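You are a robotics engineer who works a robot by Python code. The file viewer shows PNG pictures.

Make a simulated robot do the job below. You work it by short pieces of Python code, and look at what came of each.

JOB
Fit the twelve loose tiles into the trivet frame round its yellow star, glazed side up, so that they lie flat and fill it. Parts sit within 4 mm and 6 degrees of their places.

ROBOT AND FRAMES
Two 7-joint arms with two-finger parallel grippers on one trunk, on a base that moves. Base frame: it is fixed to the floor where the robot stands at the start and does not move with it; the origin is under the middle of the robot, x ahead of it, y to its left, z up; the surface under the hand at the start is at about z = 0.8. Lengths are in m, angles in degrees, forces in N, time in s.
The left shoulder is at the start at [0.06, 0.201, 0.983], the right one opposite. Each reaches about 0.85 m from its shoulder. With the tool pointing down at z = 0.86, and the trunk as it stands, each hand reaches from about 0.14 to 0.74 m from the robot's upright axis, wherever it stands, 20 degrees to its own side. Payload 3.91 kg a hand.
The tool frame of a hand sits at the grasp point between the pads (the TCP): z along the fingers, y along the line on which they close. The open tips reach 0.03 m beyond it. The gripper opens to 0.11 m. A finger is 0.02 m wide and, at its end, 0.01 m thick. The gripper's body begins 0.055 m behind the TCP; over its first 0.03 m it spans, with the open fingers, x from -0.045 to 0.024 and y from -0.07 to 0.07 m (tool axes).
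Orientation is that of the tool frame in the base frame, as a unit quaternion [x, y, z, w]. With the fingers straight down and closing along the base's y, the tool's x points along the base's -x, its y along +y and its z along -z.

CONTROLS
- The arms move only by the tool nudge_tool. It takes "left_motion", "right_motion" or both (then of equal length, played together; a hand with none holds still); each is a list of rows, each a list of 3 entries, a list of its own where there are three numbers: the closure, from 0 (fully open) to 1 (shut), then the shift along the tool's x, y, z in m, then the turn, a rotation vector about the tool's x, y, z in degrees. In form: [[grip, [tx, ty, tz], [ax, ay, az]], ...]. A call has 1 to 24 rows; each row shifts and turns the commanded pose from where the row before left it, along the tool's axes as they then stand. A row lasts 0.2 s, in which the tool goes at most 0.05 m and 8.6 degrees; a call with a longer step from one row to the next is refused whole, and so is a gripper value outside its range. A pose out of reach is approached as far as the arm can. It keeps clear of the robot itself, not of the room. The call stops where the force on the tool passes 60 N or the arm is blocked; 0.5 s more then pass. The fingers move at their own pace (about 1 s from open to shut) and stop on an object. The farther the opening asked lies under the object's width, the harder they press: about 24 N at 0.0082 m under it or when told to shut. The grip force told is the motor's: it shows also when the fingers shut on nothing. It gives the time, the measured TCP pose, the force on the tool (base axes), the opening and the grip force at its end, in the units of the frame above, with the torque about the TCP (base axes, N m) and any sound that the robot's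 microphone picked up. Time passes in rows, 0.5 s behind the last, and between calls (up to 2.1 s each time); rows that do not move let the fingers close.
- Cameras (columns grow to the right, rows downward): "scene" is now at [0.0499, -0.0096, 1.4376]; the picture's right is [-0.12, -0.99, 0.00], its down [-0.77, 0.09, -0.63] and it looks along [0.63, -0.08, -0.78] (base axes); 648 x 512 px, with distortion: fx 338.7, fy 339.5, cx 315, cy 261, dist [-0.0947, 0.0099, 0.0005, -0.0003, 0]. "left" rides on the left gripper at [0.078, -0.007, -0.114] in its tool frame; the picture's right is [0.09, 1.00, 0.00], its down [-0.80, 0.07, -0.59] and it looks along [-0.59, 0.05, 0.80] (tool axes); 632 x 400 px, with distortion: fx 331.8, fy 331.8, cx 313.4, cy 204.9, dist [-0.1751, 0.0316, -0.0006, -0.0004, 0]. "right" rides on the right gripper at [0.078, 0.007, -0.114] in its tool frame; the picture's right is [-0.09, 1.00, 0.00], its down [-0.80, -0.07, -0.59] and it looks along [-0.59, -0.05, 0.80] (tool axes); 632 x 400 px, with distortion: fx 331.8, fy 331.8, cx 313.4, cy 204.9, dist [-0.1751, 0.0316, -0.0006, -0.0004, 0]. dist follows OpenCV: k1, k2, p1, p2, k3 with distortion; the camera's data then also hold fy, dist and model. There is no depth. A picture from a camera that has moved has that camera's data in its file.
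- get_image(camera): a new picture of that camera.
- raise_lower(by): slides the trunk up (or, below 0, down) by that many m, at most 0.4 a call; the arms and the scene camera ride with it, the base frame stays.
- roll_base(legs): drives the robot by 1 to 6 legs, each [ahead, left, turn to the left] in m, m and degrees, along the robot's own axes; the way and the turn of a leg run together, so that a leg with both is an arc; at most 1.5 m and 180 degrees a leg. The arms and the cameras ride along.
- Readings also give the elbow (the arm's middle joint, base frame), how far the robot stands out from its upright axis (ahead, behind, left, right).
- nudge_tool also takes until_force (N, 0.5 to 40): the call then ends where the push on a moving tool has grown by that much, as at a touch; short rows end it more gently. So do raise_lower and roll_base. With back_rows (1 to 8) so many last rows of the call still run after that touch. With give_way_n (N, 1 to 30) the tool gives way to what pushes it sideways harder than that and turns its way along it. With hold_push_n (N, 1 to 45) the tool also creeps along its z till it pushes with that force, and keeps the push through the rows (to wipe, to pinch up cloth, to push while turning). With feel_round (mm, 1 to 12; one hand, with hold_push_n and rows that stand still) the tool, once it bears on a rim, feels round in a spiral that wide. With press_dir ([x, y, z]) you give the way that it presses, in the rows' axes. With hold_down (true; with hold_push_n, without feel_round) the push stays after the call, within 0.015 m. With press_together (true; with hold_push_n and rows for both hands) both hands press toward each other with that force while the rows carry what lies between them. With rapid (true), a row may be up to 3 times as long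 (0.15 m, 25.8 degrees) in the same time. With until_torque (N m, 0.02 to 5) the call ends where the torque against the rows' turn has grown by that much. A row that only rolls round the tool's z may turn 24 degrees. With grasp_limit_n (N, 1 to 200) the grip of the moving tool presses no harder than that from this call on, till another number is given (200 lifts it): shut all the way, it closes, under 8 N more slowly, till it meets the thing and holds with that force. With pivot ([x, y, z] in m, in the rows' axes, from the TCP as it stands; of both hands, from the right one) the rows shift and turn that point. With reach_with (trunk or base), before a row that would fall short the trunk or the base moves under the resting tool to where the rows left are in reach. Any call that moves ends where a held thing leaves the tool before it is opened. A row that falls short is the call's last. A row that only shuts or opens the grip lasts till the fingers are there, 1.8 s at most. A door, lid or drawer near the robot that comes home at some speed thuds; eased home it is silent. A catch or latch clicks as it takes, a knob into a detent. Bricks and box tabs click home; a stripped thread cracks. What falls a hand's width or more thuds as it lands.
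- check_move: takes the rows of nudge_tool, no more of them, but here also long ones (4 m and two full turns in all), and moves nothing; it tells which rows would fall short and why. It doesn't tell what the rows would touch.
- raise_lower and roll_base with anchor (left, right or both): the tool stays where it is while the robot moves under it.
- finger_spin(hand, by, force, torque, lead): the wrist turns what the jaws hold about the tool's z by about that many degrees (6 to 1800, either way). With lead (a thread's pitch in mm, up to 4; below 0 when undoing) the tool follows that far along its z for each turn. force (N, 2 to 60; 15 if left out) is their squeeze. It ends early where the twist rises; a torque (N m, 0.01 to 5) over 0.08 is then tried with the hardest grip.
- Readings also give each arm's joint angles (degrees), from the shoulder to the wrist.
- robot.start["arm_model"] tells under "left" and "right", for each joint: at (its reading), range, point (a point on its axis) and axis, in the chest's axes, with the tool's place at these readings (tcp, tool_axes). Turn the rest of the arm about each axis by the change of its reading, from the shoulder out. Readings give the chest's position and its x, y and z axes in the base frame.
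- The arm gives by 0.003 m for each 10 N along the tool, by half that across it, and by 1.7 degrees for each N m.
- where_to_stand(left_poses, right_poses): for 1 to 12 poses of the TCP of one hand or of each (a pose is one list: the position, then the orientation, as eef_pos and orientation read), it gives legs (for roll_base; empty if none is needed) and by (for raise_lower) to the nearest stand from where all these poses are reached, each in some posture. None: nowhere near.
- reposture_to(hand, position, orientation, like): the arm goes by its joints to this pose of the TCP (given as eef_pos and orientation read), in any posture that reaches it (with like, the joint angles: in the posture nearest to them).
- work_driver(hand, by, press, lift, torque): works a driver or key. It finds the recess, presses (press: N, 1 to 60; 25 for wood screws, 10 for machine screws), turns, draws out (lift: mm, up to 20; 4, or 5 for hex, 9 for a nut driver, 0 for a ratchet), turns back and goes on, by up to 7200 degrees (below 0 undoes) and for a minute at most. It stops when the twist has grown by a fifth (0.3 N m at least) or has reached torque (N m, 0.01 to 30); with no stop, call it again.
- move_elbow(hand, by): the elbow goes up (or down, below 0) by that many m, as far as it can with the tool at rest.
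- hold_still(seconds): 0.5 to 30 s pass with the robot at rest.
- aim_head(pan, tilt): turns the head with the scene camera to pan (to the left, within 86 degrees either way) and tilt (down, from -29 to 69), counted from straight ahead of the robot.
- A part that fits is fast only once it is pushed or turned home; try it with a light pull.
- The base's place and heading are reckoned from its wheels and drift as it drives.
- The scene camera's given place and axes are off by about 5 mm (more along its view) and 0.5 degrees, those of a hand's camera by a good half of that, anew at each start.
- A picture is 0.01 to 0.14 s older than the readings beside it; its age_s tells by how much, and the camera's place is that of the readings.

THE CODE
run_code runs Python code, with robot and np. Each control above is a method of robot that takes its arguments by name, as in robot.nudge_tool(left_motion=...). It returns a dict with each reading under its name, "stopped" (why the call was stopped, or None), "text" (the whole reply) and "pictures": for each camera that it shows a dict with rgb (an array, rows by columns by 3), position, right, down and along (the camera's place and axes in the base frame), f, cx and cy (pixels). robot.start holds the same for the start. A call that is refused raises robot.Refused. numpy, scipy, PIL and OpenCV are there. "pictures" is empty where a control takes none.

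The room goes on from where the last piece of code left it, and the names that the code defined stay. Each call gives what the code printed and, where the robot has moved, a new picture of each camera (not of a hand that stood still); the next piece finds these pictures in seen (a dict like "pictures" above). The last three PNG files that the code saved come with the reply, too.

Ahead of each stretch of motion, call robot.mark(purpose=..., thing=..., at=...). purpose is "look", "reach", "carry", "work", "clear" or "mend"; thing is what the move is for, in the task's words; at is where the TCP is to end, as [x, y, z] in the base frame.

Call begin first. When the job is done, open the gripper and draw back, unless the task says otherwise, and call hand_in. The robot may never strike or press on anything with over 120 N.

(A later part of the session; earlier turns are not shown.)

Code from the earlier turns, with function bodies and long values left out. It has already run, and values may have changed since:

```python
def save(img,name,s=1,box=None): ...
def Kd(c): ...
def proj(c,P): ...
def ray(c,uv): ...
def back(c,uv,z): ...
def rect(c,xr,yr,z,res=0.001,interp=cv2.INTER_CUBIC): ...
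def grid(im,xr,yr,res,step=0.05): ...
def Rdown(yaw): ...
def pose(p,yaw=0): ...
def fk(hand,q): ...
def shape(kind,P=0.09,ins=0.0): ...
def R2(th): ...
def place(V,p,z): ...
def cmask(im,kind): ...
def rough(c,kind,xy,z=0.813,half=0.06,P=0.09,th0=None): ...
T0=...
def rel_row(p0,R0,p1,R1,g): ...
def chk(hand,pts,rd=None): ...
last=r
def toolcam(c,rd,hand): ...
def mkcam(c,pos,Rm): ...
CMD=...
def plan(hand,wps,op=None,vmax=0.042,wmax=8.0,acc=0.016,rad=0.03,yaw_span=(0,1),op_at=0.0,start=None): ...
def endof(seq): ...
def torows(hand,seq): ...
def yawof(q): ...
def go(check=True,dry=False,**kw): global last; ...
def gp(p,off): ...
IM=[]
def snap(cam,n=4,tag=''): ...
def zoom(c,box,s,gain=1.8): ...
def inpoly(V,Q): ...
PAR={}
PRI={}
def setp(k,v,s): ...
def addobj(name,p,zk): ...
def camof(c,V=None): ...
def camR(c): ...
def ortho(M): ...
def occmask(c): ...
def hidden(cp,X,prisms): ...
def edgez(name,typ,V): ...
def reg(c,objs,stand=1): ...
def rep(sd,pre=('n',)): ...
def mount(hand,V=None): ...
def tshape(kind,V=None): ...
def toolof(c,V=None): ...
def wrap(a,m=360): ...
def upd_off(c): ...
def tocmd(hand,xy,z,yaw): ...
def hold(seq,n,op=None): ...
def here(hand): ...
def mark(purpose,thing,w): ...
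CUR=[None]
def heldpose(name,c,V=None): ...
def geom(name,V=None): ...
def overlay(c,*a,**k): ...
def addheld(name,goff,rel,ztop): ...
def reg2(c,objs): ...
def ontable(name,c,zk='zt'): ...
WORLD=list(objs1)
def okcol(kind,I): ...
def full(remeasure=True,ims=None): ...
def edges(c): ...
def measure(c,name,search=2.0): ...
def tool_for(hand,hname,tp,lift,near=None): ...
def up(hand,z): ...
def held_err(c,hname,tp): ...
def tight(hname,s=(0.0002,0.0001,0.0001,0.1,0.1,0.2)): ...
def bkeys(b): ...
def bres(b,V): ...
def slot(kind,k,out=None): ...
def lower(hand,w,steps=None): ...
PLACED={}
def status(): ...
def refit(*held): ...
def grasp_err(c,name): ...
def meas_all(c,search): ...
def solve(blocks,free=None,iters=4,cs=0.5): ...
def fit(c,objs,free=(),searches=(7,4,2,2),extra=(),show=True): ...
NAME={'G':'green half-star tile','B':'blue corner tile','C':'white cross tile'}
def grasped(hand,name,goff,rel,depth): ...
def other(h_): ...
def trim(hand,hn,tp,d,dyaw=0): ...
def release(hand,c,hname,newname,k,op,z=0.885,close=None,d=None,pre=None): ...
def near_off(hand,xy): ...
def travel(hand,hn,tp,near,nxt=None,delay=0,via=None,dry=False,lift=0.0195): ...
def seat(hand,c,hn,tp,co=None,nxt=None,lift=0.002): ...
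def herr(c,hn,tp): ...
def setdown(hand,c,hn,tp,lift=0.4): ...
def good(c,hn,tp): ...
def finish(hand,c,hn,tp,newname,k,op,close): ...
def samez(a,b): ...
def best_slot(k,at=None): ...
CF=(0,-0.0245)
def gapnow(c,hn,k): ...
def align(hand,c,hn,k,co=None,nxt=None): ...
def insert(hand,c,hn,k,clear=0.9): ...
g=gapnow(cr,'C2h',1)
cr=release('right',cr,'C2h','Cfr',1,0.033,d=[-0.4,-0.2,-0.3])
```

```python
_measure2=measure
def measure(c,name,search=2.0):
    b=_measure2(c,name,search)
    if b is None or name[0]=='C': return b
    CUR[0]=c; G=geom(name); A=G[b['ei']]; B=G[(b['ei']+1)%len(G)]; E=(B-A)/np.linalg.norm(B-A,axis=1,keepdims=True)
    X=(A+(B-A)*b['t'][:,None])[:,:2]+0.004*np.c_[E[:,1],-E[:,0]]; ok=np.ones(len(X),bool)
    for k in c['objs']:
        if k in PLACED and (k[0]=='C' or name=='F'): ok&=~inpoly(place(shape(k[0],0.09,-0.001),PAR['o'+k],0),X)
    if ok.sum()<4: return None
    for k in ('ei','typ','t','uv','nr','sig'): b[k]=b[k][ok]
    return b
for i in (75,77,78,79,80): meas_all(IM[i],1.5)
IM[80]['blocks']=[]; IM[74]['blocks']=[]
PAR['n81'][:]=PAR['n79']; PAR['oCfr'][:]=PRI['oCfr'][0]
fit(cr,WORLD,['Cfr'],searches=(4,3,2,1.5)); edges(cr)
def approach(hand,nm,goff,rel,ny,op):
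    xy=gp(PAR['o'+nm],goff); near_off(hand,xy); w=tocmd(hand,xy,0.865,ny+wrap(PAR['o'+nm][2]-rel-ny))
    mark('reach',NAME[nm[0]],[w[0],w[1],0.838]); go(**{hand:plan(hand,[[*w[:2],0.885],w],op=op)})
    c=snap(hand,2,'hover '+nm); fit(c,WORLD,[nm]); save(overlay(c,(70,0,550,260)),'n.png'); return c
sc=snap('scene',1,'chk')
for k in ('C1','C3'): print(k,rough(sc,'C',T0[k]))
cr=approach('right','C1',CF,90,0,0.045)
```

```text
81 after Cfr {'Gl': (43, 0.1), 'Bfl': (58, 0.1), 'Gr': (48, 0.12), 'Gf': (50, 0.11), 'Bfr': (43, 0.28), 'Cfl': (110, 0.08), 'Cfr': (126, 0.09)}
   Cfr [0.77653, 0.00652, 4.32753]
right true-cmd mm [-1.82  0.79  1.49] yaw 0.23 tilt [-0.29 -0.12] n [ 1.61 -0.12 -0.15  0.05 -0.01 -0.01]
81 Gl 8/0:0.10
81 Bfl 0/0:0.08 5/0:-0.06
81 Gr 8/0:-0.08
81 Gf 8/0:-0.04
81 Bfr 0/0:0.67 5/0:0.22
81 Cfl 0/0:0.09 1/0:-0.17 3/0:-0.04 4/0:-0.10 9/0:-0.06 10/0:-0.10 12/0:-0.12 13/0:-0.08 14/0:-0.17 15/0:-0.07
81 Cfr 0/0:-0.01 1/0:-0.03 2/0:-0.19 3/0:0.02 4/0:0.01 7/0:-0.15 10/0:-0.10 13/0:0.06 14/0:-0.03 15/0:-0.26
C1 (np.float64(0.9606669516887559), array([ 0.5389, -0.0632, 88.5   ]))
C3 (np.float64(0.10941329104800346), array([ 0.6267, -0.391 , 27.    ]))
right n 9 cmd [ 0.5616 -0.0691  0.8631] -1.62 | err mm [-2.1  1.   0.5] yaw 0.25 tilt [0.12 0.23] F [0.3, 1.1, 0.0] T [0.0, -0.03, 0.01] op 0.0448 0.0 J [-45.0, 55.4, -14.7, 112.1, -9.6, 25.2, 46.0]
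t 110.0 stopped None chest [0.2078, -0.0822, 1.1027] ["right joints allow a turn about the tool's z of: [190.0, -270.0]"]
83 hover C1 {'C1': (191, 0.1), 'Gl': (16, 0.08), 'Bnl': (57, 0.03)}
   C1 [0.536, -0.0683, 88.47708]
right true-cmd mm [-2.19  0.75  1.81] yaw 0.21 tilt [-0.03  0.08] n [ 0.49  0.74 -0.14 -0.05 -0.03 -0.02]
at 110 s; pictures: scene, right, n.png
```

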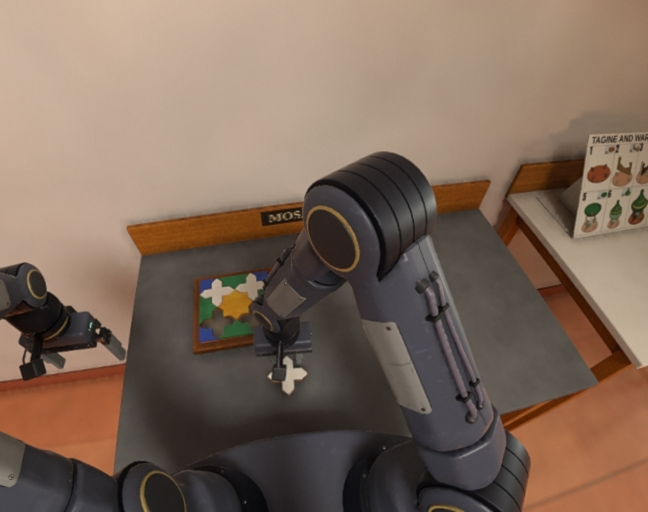

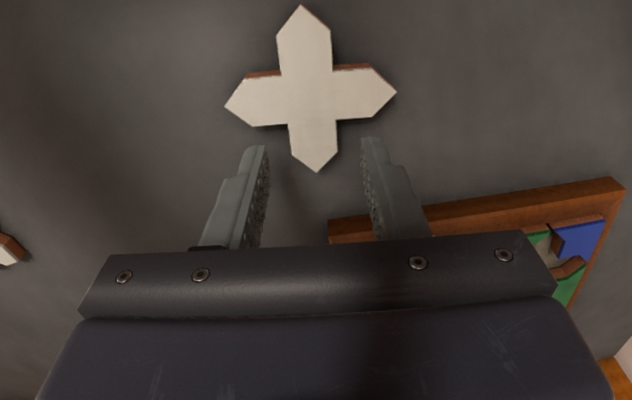

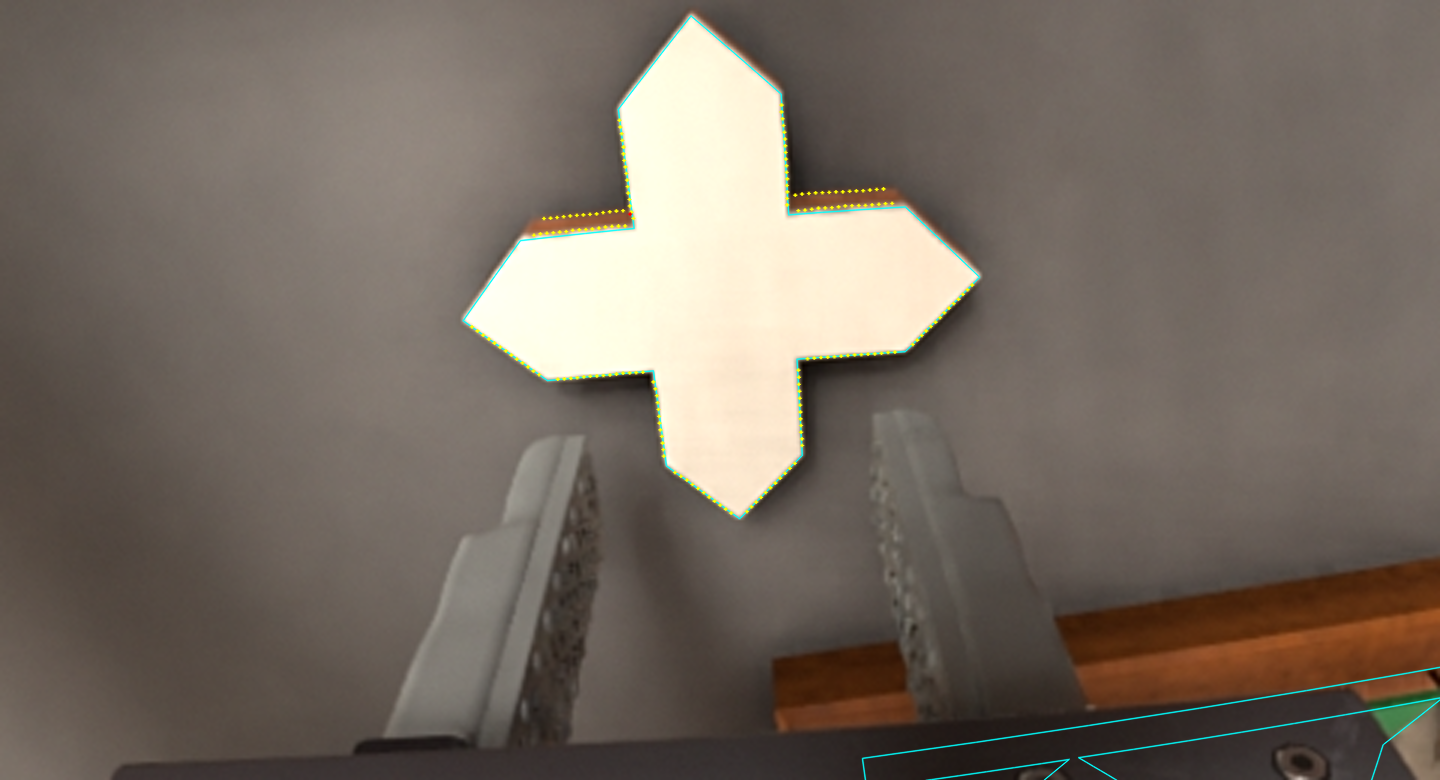

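```python
def pick(hand,nm,goff,rel,depth=0.0046):
    y=CMD[hand]['yaw']; y+=wrap(PAR['o'+nm][2]-rel-y); w=tocmd(hand,gp(PAR['o'+nm],goff),PAR['zt'][0]-depth+0.03-0.0004,y)
    mark('reach',NAME[nm[0]],w); go(**{hand:hold(hold(plan(hand,[w],acc=0.007),2),1,0.012)})
    c=grasped(hand,nm,goff,rel,depth); tight(nm+'h',(0.0003,0.0002,0.0003,0.2,0.2,0.6)); return c
cr=pick('right','C1',CF,90)
assert 0.022<last['right_opening']<0.027
cr,_=travel('right','C1h',best_slot(0)[0],4); edges(cr)
```

```text
right n 7 cmd [ 0.5627 -0.0697  0.8369] -1.74 | err mm [-2.   0.7  1.6] yaw -0.1 tilt [-0.11  0.  ] F [-0.4, 1.4, 0.3] T [0.0, -0.02, 0.01] op 0.0244 24.1 J [-43.9, 59.7, -14.7, 111.1, -9.4, 22.1, 46.2]
t 112.1 stopped None chest [0.2078, -0.0822, 1.1026] ["right joints allow a turn about the tool's z of: [190.0, -270.0]"]
84 grasp C1 {'Gl': (24, 0.1), 'Bnl': (61, 0.07), 'C1h': (171, 0.1)}
   C1h [-0.02422, -0.00019, -0.02568, 90.29991, 0.09325, -0.21151]
right true-cmd mm [-2.33  0.54  2.39] yaw -0.08 tilt [-0.22 -0.1 ] n [ 0.82  0.25 -0.42  0.01 -0.    0.1 ]
right n 11 cmd [0.7114 0.002  0.8691] 3.44 | err mm [-2.6  1.5  2. ] yaw -0.35 tilt [-0.23 -0.12] F [0.1, 0.2, -1.4] T [0.02, -0.01, 0.01] op 0.0244 23.9 J [-36.3, 69.9, -10.5, 71.5, -9.2, 50.0, 35.3]
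t 114.4 stopped None chest [0.2082, -0.082, 1.1026] ["right joints allow a turn about the tool's z of: [170.0, -230.0]"]
85 hover slot C1h {'S': (37, 0.06), 'Gn': (75, 0.14), 'Gl': (153, 0.11), 'Gr': (18, 0.16), 'Bnl': (112, 0.14), 'Bnr': (56, 0.11), 'C1h': (165, 0.1)}
   C1h [-0.02432, -0.00021, -0.0255, 90.31334, 0.04456, -0.09658]
right true-cmd mm [-1.79  0.56  2.05] yaw -0.18 tilt [-0.25 -0.21] n [ 1.84  0.77 -0.8   0.1   0.09 -0.01]
held - slot mm [-1.12  0.2  20.04] yaw -0.27 tilt [0.15 0.16]
85 S 6/0:-0.04 7/1:-0.04 7/2:-0.21
85 Gn 2/0:-0.08 3/0:-0.14 4/0:0.16 5/0:0.11 6/0:-0.28 7/0:0.03
85 Gl 0/1:0.18 0/2:1.14 1/1:0.17 1/2:-0.02 2/1:-0.14 2/2:0.06 3/1:0.20 3/2:1.11 8/0:0.06
85 Gr 8/0:0.05
85 Bnl 1/1:-0.87 1/2:-0.08 2/1:0.08 2/2:0.36 3/0:0.13 4/1:-0.22 4/2:0.16 5/0:-0.05
85 Bnr 0/0:0.01 2/0:-0.05
85 C1h 0/0:-0.02 2/1:-0.10 2/2:0.07 3/0:0.10 6/0:0.14 7/1:-0.12 7/2:0.12 9/0:0.02 10/0:-0.07 12/0:-0.02 13/0:0.10 15/0:-0.04
at 114 s; pictures: scene, right, c.png
```

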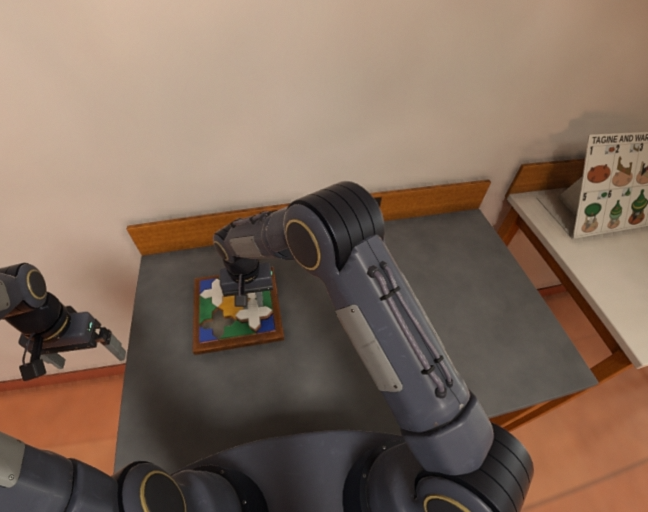

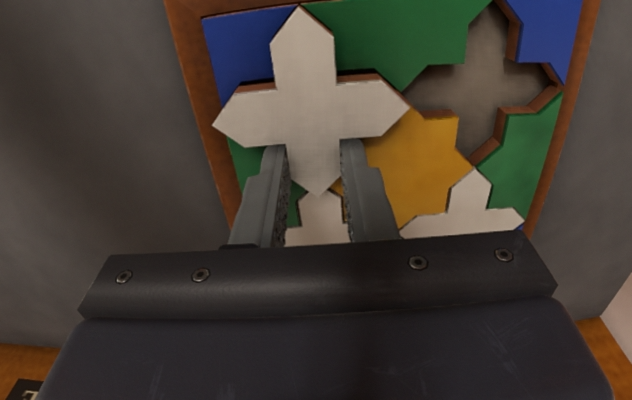

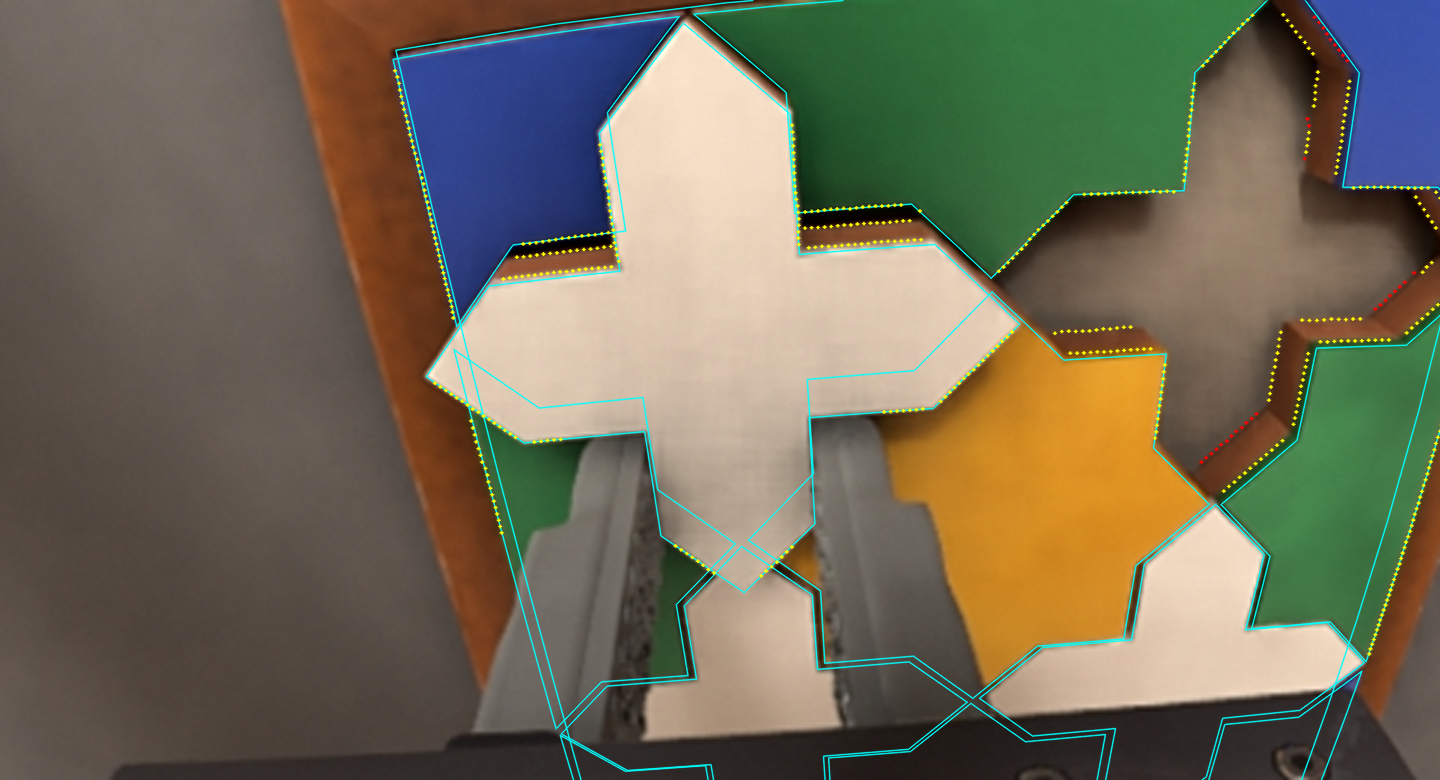

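```python
cr,_,g=align('right',cr,'C1h',0); print(best_slot(0))
if g<=0.1:
    e=herr(cr,'C1h',best_slot(0)[0]); cr=trim('right','C1h',best_slot(0)[0],[-0.8*e[0],-0.8*e[1],min(0,15.3-e[2])],-0.6*e[3]); g=gapnow(cr,'C1h',0)
if g>0.1: cr=insert('right',cr,'C1h',0,clear=2.8)
```

```text
{'P': [89.78], 'ins': [0.58, 0.59], 'fr': [90.67, 8.71], 'zs': [825.69], 'zt': [813.78], 'th': [12.92]}
C1h [-24.28  -0.19 -25.54  90.31   0.07  -0.16]
right true-cmd mm [-1.86  0.53  2.1 ] yaw -0.19 tilt [-0.25 -0.21] n [ 1.78  0.73 -0.75  0.11  0.09 -0.02]
held - slot mm [-1.11  0.2  20.04] yaw -0.28 tilt [0.1  0.13]
right n 5 cmd [0.7123 0.0018 0.8651] 3.72 | err mm [-3.3  0.8  1.8] yaw -0.05 tilt [-0.23 -0.12] F [0.1, 0.7, -1.8] T [-0.01, 0.0, 0.01] op 0.0244 24.0 J [-36.1, 70.4, -10.5, 71.2, -9.4, 49.9, 34.9]
t 115.5 stopped None chest [0.2082, -0.082, 1.1026] ["right joints allow a turn about the tool's z of: [170.0, -230.0]"]
86 align C1h {'S': (37, 0.09), 'Gn': (94, 0.21), 'Gl': (157, 0.09), 'Gr': (20, 0.17), 'Bnl': (118, 0.13), 'Bnr': (58, 0.14), 'C1h': (166, 0.1)}
   C1h [-0.02429, -0.0002, -0.02552, 90.31467, 0.06718, -0.12664]
right true-cmd mm [-1.94  0.48  2.16] yaw 0.06 tilt [-0.35 -0.2 ] n [ 1.45  0.47 -0.58  0.06  0.06  0.09]
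held - slot mm [-0.24 -0.26 16.23] yaw 0.26 tilt [0.22 0.12]
least gap mm 0.42
(array([0.6863, 0.0007, 3.8421]), np.float64(0.7187775778614729), 32)
right n 9 cmd [0.7125 0.002  0.8562] 3.57 | err mm [-2.4  1.9  1.4] yaw 0.1 tilt [-0.23 -0.12] F [-0.8, 0.2, 0.1] T [0.0, -0.04, -0.02] op 0.0244 24.5 J [-35.9, 71.5, -10.5, 70.8, -9.4, 49.2, 34.9]
t 117.5 stopped None chest [0.2082, -0.082, 1.1026] ["right joints allow a turn about the tool's z of: [170.0, -230.0]"]
87 in C1h {'S': (40, 0.12), 'Gn': (76, 0.21), 'Gl': (136, 0.12), 'Gr': (27, 0.1), 'Bnl': (121, 0.12), 'Bnr': (61, 0.12), 'C1h': (138, 0.12)}
   C1h [-0.02427, -0.0002, -0.02556, 90.31057, 0.06161, -0.11272]
right true-cmd mm [-1.66  1.26  2.81] yaw 0.21 tilt [-0.29 -0.3 ] n [ 0.48 -0.2  -0.76 -0.08  0.19  0.07]
held - slot mm [0.23 0.64 7.86] yaw 0.25 tilt [0.18 0.23]
least gap mm 0.23
at 118 s; pictures: scene, right, s.png
```

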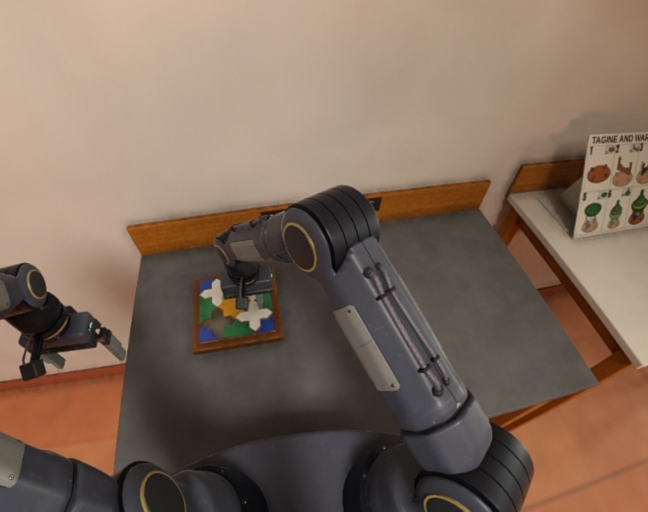

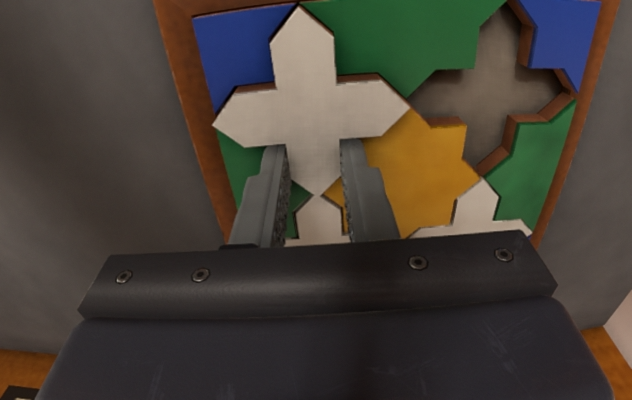

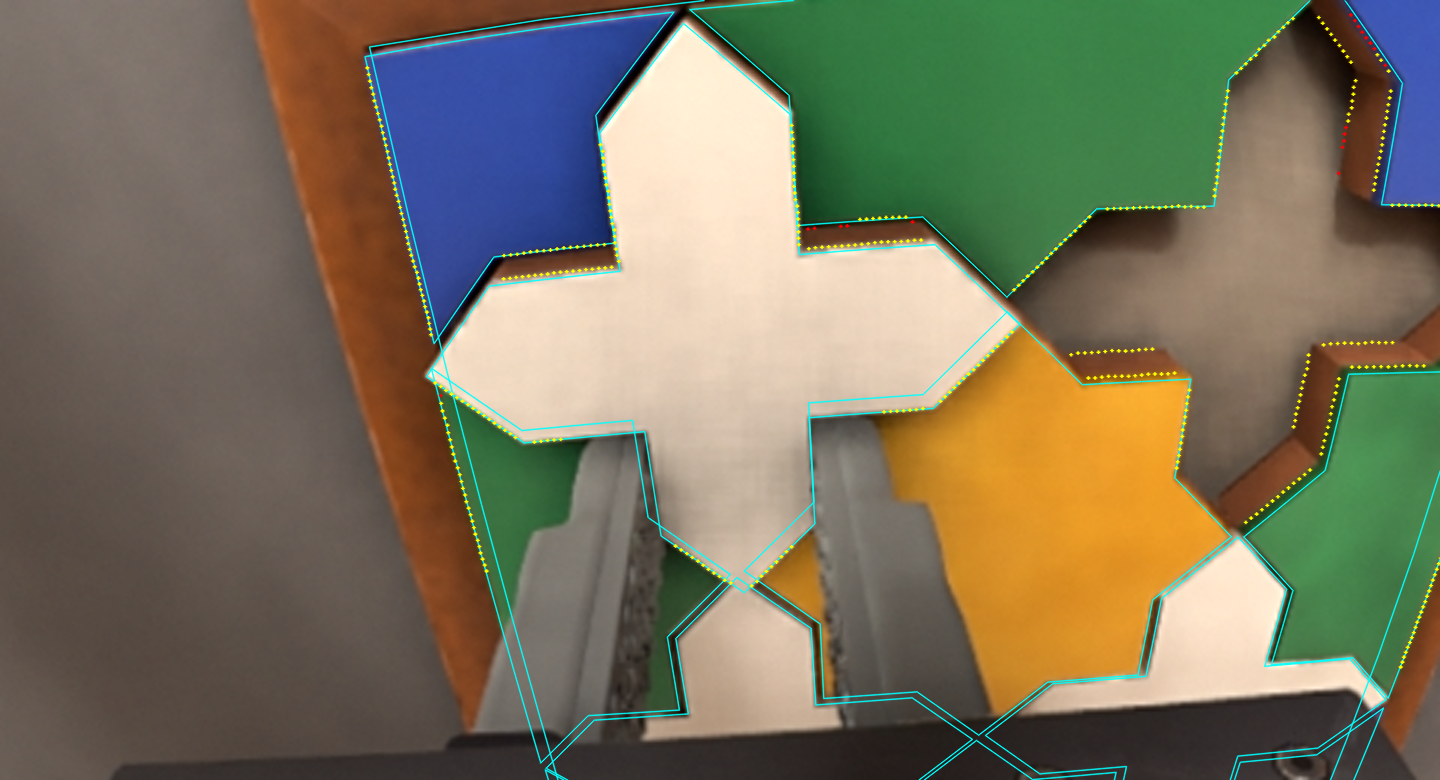

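```python
IM[87]['blocks']=[]
fit.__defaults__=((),(4,3,2,1.5),(),True)
cr=release('right',cr,'C1h','Cnr',0,0.033,d=[-0.1,-0.3,-0.6]); edges(cr)
save(zoom(cr,(150,0,610,250),3,1.2),'z.png')
```

```text
right n 6 cmd [0.7124 0.0017 0.885 ] 3.57 | err mm [-2.7  1.8  1.5] yaw 0.1 tilt [-0.11 -0.12] F [0.4, -0.3, 0.0] T [0.01, 0.03, 0.0] op 0.0326 0.1 J [-36.7, 68.3, -10.4, 71.6, -9.3, 51.7, 34.9]
t 119.2 stopped None chest [0.2081, -0.082, 1.1026] ["right joints allow a turn about the tool's z of: [170.0, -230.0]"]
88 after Cnr {'S': (34, 0.1), 'Gn': (50, 0.13), 'Gl': (143, 0.09), 'Gr': (27, 0.63), 'Bnl': (100, 0.12), 'Bnr': (38, 0.15), 'Cfl': (32, 0.06), 'Cfr': (28, 0.18), 'Cnr': (139, 0.12)}
   Cnr [0.68691, 0.00041, 93.89706]
right true-cmd mm [-2.64  0.84  1.81] yaw 0.15 tilt [-0.22 -0.29] n [ 0.66  0.46  0.76 -0.02  0.   -0.08]
Gn err in slot axes mm [-0.72 -0.03] yaw -0.19
Gl err in slot axes mm [-0.84  0.28] yaw -0.1
Bfl err in slot axes mm [-0.29 -0.38] yaw -0.22
Gr err in slot axes mm [-0.91 -0.44] yaw -0.11
Gf err in slot axes mm [0.16 0.24] yaw 0.16
Bfr err in slot axes mm [-0.26  0.28] yaw 0.27
Bnl err in slot axes mm [-0.33 -0.84] yaw 0.18
Bnr err in slot axes mm [-0.72  0.62] yaw 0.05
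Cfl err in slot axes mm [ 0.65 -0.58] yaw 0.08
Cfr err in slot axes mm [-0.41 -0.46] yaw 0.28
Cnr err in slot axes mm [ 0.41 -0.15] yaw -0.14
88 S 6/0:-0.06 7/1:0.09 7/2:-0.13
88 Gn 4/0:-0.07 5/0:-0.06 6/0:-0.14 7/0:0.12
88 Gl 0/1:0.02 0/2:0.72 1/1:0.15 1/2:-0.10 2/1:-0.13 2/2:-0.06 3/1:0.07 3/2:0.68 8/0:0.03
88 Gr 8/0:-0.63
88 Bnl 1/1:-0.95 1/2:-0.14 2/1:-0.10 2/2:-0.09 3/0:0.06 4/1:-0.18 4/2:0.19 5/0:-0.05
88 Bnr 0/0:0.10
88 Cfl 0/0:0.05 3/0:-0.04 10/0:-0.04 14/0:-0.14 15/0:-0.05
88 Cfr 3/0:0.13 7/0:-0.34 10/0:-0.03 14/0:0.17
88 Cnr 0/0:-0.06 2/1:-0.85 3/0:-0.00 6/0:-0.21 7/1:-0.81 9/0:0.03 10/0:0.06 11/0:-0.09 12/0:0.03 13/0:-0.06 14/0:-0.17 15/0:-0.21
at 119 s; pictures: scene, right, a.png, z.png
```

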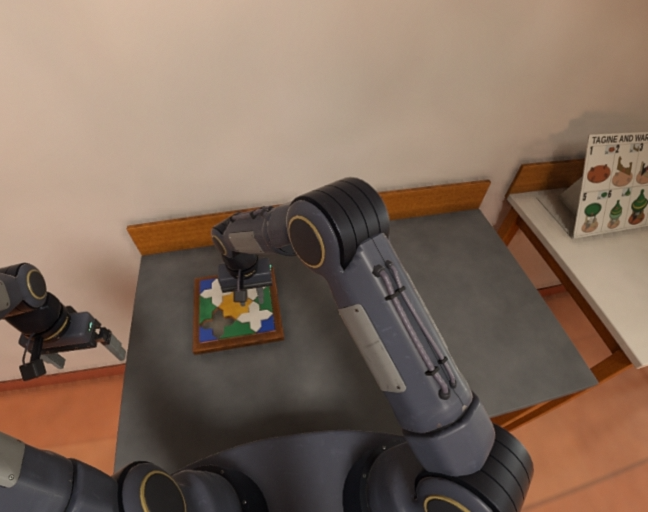

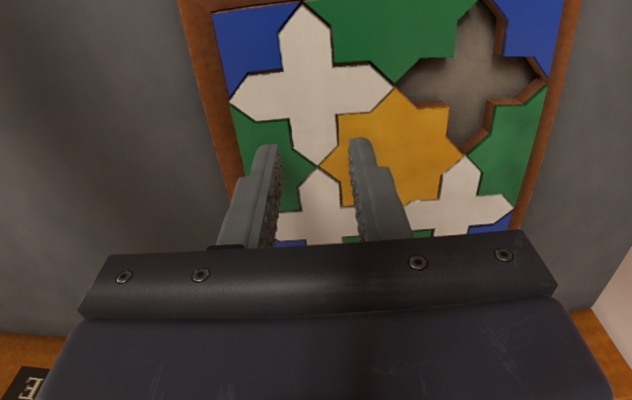

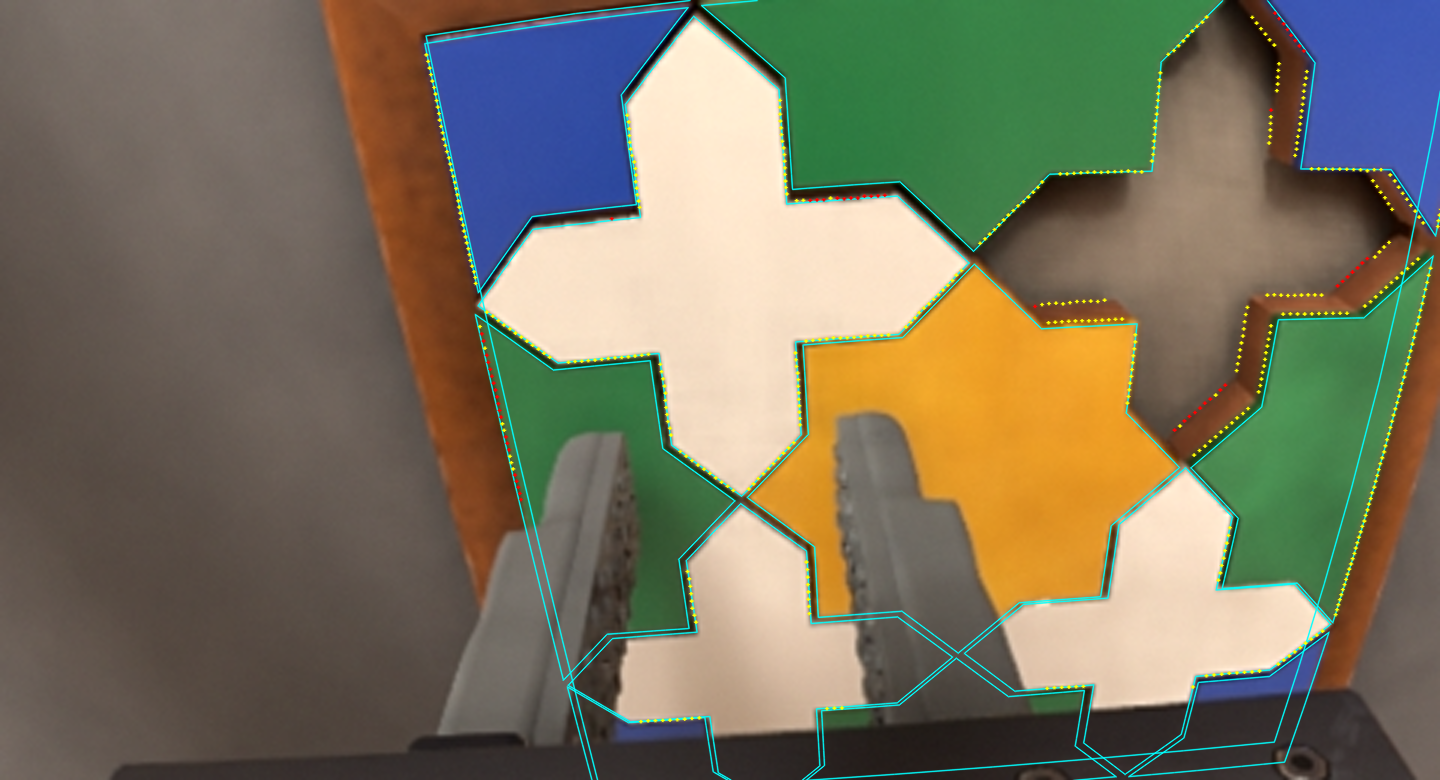

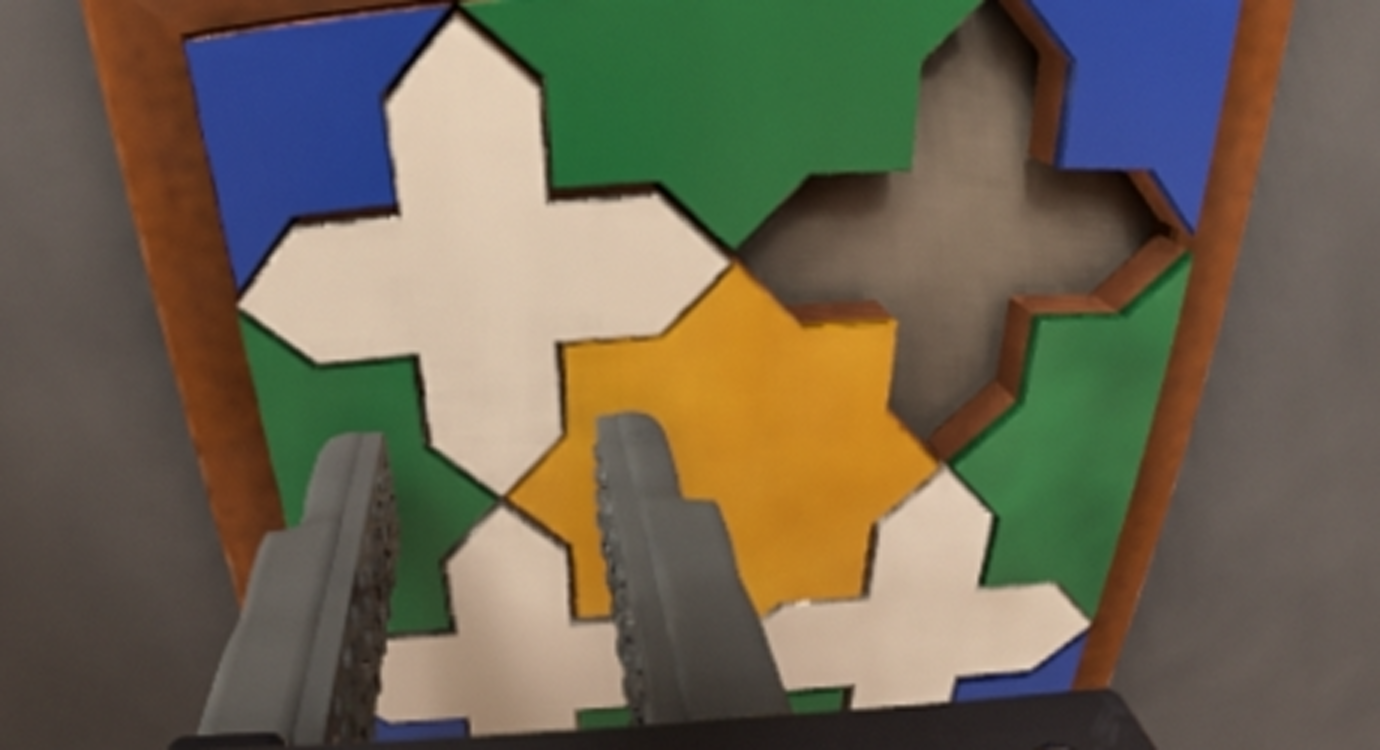

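```python
cr=approach('right','C3',CF,90,-32,0.045)
```

```text
right n 13 cmd [ 0.6341 -0.3859  0.8632] -31.95 | err mm [-1.5  2.3 -0.4] yaw 0.01 tilt [-0.19  0.17] F [0.5, -0.1, -0.4] T [-0.01, -0.01, 0.05] op 0.0445 0.1 J [-2.1, 41.1, -23.9, 108.5, -8.1, 27.8, 23.5]
t 122.8 stopped None chest [0.2063, -0.0842, 1.1035] ["right joints allow a turn about the tool's z of: [210.0, -240.0]"]
89 hover C3 {'C3': (190, 0.1)}
   C3 [0.61163, -0.37245, 58.1262]
right true-cmd mm [-1.7   2.2   1.48] yaw 0.07 tilt [-0.15  0.03] n [-0.46  0.28  0.92 -0.   -0.05  0.09]
at 123 s; pictures: scene, right, n.png
```

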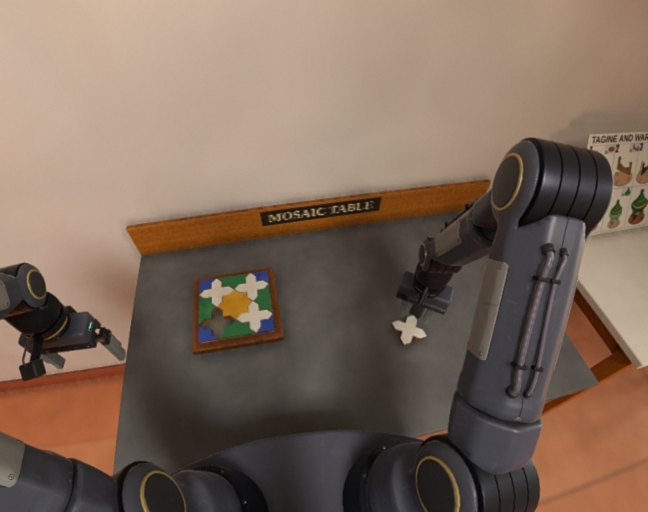

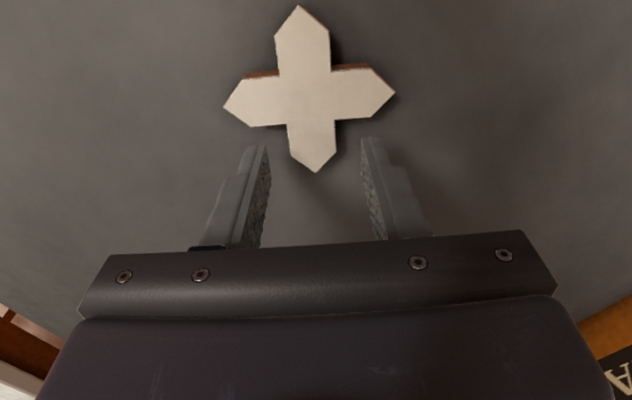

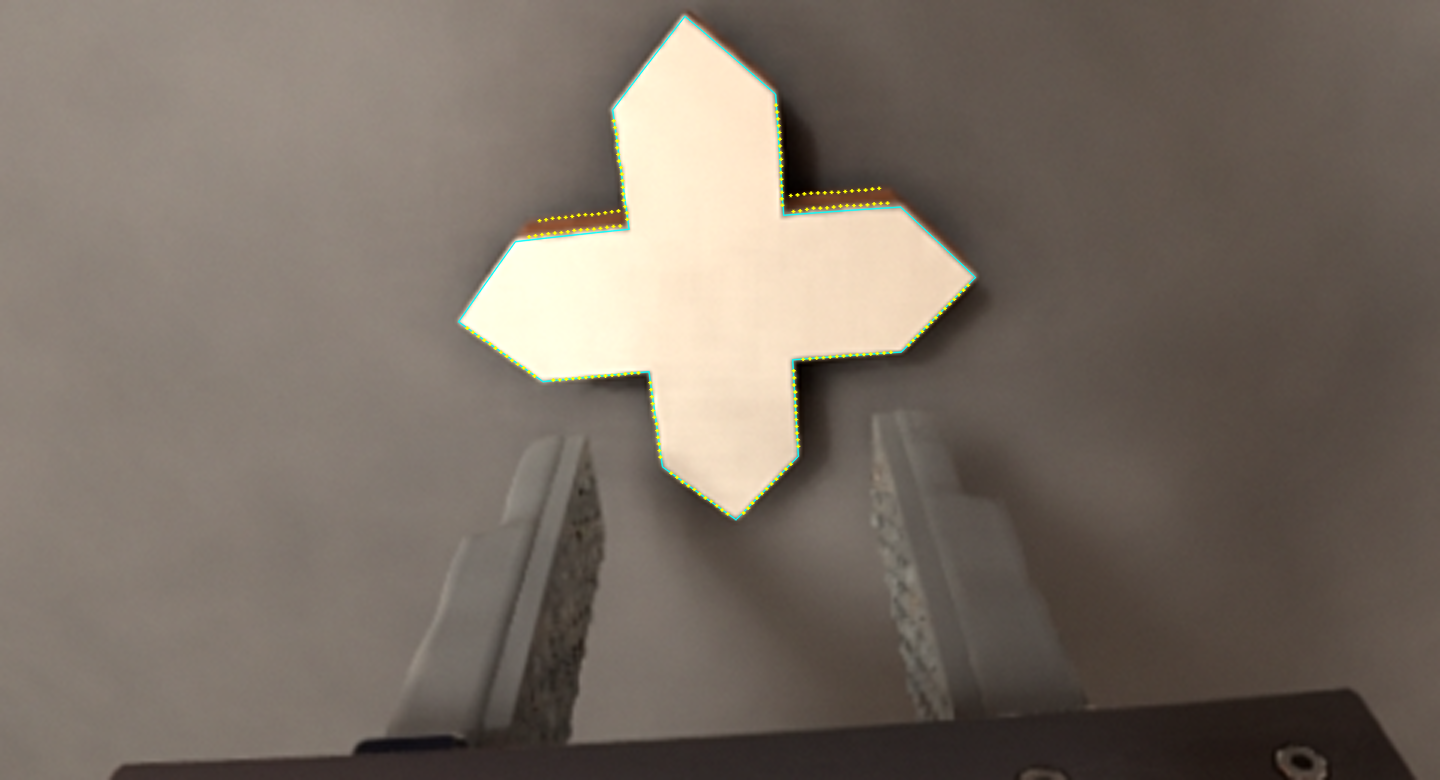

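```python
fit.__defaults__=((),(6,4,2,1.5),(),True)
cr=pick('right','C3',CF,90)
assert 0.022<last['right_opening']<0.027
cr,_=travel('right','C3h',best_slot(3)[0],4); edges(cr)
```

```text
right n 7 cmd [ 0.6341 -0.3876  0.8373] -31.94 | err mm [-0.3  1.4  0.3] yaw 0.0 tilt [-0.3  0.2] F [-0.9, 0.1, 0.3] T [0.04, -0.01, 0.01] op 0.0243 23.7 J [0.2, 44.9, -23.0, 107.5, -7.6, 24.6, 22.8]
t 124.9 stopped None chest [0.2063, -0.0842, 1.1035] ["right joints allow a turn about the tool's z of: [210.0, -240.0]"]
90 grasp C3 {'C3h': (167, 0.14)}
   C3h [-0.02507, -6e-05, -0.02561, 89.94237, 0.10295, -0.32511]
right true-cmd mm [-1.05  2.53  1.94] yaw 0.08 tilt [-0.38  0.09] n [ 0.    0.   -0.62  0.02 -0.02  0.  ]
right n 19 cmd [0.7062 0.0921 0.8698] 4.19 | err mm [-1.5  3.2  0.9] yaw -0.18 tilt [0. 0.] F [-0.3, -0.2, -0.6] T [-0.01, -0.05, 0.0] op 0.0243 23.6 J [-42.6, 79.7, -9.7, 54.5, -6.8, 59.0, 40.0]
t 129.4 stopped None chest [0.2078, -0.0815, 1.1027] ["right joints allow a turn about the tool's z of: [150.0, -230.0]"]
91 hover slot C3h {'Gn': (17, 0.11), 'Gl': (33, 0.13), 'Gr': (59, 0.26), 'Bnl': (66, 0.08), 'Bnr': (37, 0.22), 'Cfr': (20, 0.18), 'Cnr': (106, 0.14), 'C3h': (166, 0.08)}
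   C3h [-0.02514, -4e-05, -0.02554, 89.98606, 0.13187, -0.23269]
right true-cmd mm [-1.14  1.5   2.59] yaw -0.22 tilt [-0.02 -0.07] n [ 1.3   1.68 -0.63 -0.02  0.   -0.06]
held - slot mm [ 0.16  1.47 21.14] yaw -0.2 tilt [-0.2  -0.08]
91 Gn 5/0:0.02 6/1:-0.92
91 Gl 8/0:0.07
91 Gr 8/0:-0.26
91 Bnl 1/0:-0.29 3/0:0.04 4/0:-0.02 5/0:-0.06
91 Bnr 0/0:0.22
91 Cfr 9/0:-0.11 10/0:0.18 12/0:0.23
91 Cnr 2/1:-0.80 5/0:-0.14 6/0:-0.13 8/0:0.03 9/0:0.11 10/0:-0.01 11/0:-0.00 12/0:0.17 15/0:-0.27
91 C3h 0/0:0.01 2/1:-0.09 2/2:-0.06 3/0:0.05 6/0:0.04 7/1:-0.14 7/2:-0.06 9/0:0.02 10/0:-0.14 12/0:0.03 13/0:0.10 15/0:-0.05
at 129 s; pictures: scene, right, c.png
```

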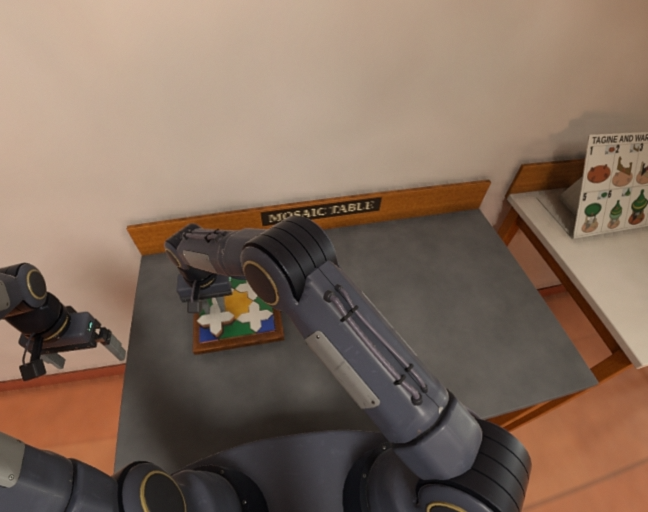

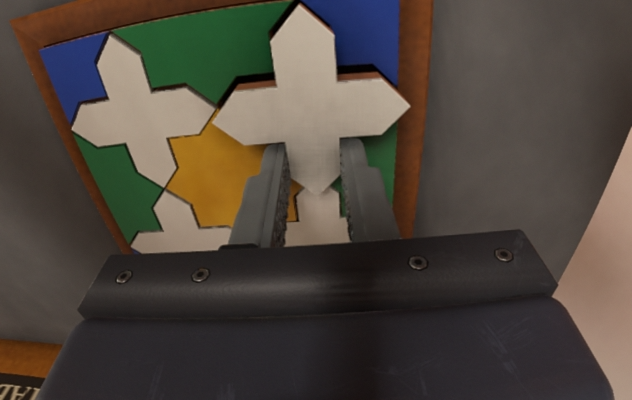

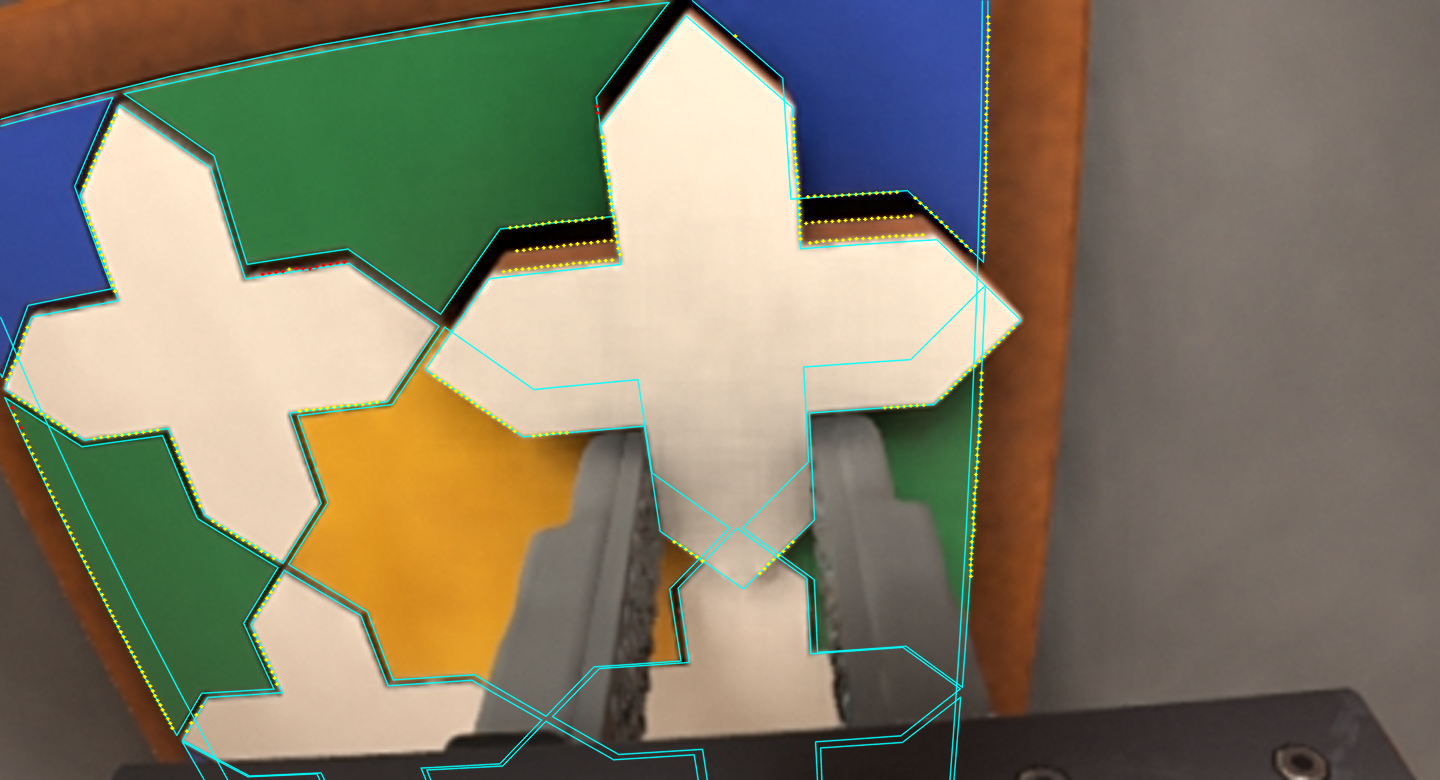

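```python
cr,_,g=align('right',cr,'C3h',3); print(best_slot(3))
if g<=0.2:
    e=herr(cr,'C3h',best_slot(3)[0]); cr=trim('right','C3h',best_slot(3)[0],[-0.8*e[0],-0.8*e[1],min(0,15.3-e[2])],-0.6*e[3]); g=gapnow(cr,'C3h',3)
if g>0.2: cr=insert('right',cr,'C3h',3,clear=2.8)
```

```text
{'P': [89.82], 'ins': [0.59, 0.59], 'fr': [90.67, 8.7], 'zs': [825.69], 'zt': [813.78], 'th': [12.94]}
C3h [-25.11  -0.04 -25.56  89.98   0.14  -0.3 ]
right true-cmd mm [-1.21  1.51  2.65] yaw -0.22 tilt [-0.03 -0.08] n [ 1.25  1.71 -0.56 -0.03  0.01 -0.06]
held - slot mm [ 0.17  1.46 21.19] yaw -0.2 tilt [-0.26 -0.08]
right n 5 cmd [0.706  0.0907 0.8646] 4.39 | err mm [-2.1  1.1  2.2] yaw 0.08 tilt [ 0.   -0.11] F [0.6, -0.1, -0.1] T [-0.02, -0.01, -0.02] op 0.0243 24.0 J [-42.3, 79.8, -9.7, 55.1, -6.9, 58.3, 39.5]
t 130.5 stopped None chest [0.2079, -0.0815, 1.1027] ["right joints allow a turn about the tool's z of: [150.0, -230.0]"]
92 align C3h {'Gn': (14, 0.07), 'Gl': (45, 0.13), 'Gr': (59, 0.14), 'Bnl': (88, 0.12), 'Bnr': (38, 0.15), 'Cnr': (123, 0.18), 'C3h': (170, 0.09)}
   C3h [-0.02513, -4e-05, -0.02556, 89.99106, 0.15803, -0.27838]
right true-cmd mm [-1.63  0.28  2.7 ] yaw 0.04 tilt [-0.09 -0.27] n [ 1.33  0.4  -0.82 -0.06  0.02 -0.08]
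held - slot mm [-0.47 -1.47 16.09] yaw 0.28 tilt [-0.18  0.09]
least gap mm -0.12
(array([  0.6798,   0.0904, 274.1452]), np.float64(1.339690881558308), 32)
right n 3 cmd [0.7064 0.0919 0.8638] 4.22 | err mm [-2.   1.4  1.5] yaw 0.25 tilt [ 0.   -0.11] F [-1.4, -0.6, -1.6] T [-0.02, 0.0, 0.05] op 0.0243 24.4 J [-42.4, 80.2, -9.7, 54.7, -6.9, 58.3, 39.6]
t 131.2 stopped None chest [0.2079, -0.0815, 1.1027] ["right joints allow a turn about the tool's z of: [150.0, -230.0]"]
93 trim C3h {'Gn': (16, 0.06), 'Gl': (41, 0.09), 'Gr': (58, 0.19), 'Bnl': (87, 0.11), 'Bnr': (37, 0.13), 'Cnr': (126, 0.19), 'C3h': (169, 0.1)}
   C3h [-0.02512, -3e-05, -0.02556, 90.00135, 0.15615, -0.26303]
right true-cmd mm [-1.84  0.66  2.16] yaw 0.2 tilt [-0.06 -0.21] n [ 0.36  0.38  0.31 -0.07  0.06 -0.18]
held - slot mm [-0.28  0.13 14.75] yaw 0.28 tilt [-0.19  0.04]
least gap mm 1.15
right n 9 cmd [0.7066 0.0918 0.8563] 4.06 | err mm [-1.2  1.   2.5] yaw -0.04 tilt [0. 0.] F [0.2, -0.8, -1.0] T [-0.01, -0.03, 0.0] op 0.0243 23.8 J [-42.1, 80.9, -9.8, 54.5, -6.8, 57.8, 40.0]
t 133.2 stopped None chest [0.2079, -0.0815, 1.1027] ["right joints allow a turn about the tool's z of: [150.0, -230.0]"]
94 in C3h {'Gn': (16, 0.21), 'Gl': (48, 0.1), 'Gr': (55, 0.15), 'Bnl': (92, 0.1), 'Bnr': (38, 0.21), 'Cnr': (132, 0.2), 'C3h': (141, 0.17)}
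   C3h [-0.02511, -3e-05, -0.02558, 89.99599, 0.1421, -0.26442]
right true-cmd mm [-1.51  0.09  2.81] yaw -0.14 tilt [-0.1  -0.29] n [ 1.14  1.47  0.21 -0.01  0.01 -0.15]
held - slot mm [ 0.19 -0.32  7.9 ] yaw -0.23 tilt [-0.15  0.13]
least gap mm 1.04
at 133 s; pictures: scene, right, s.png
```

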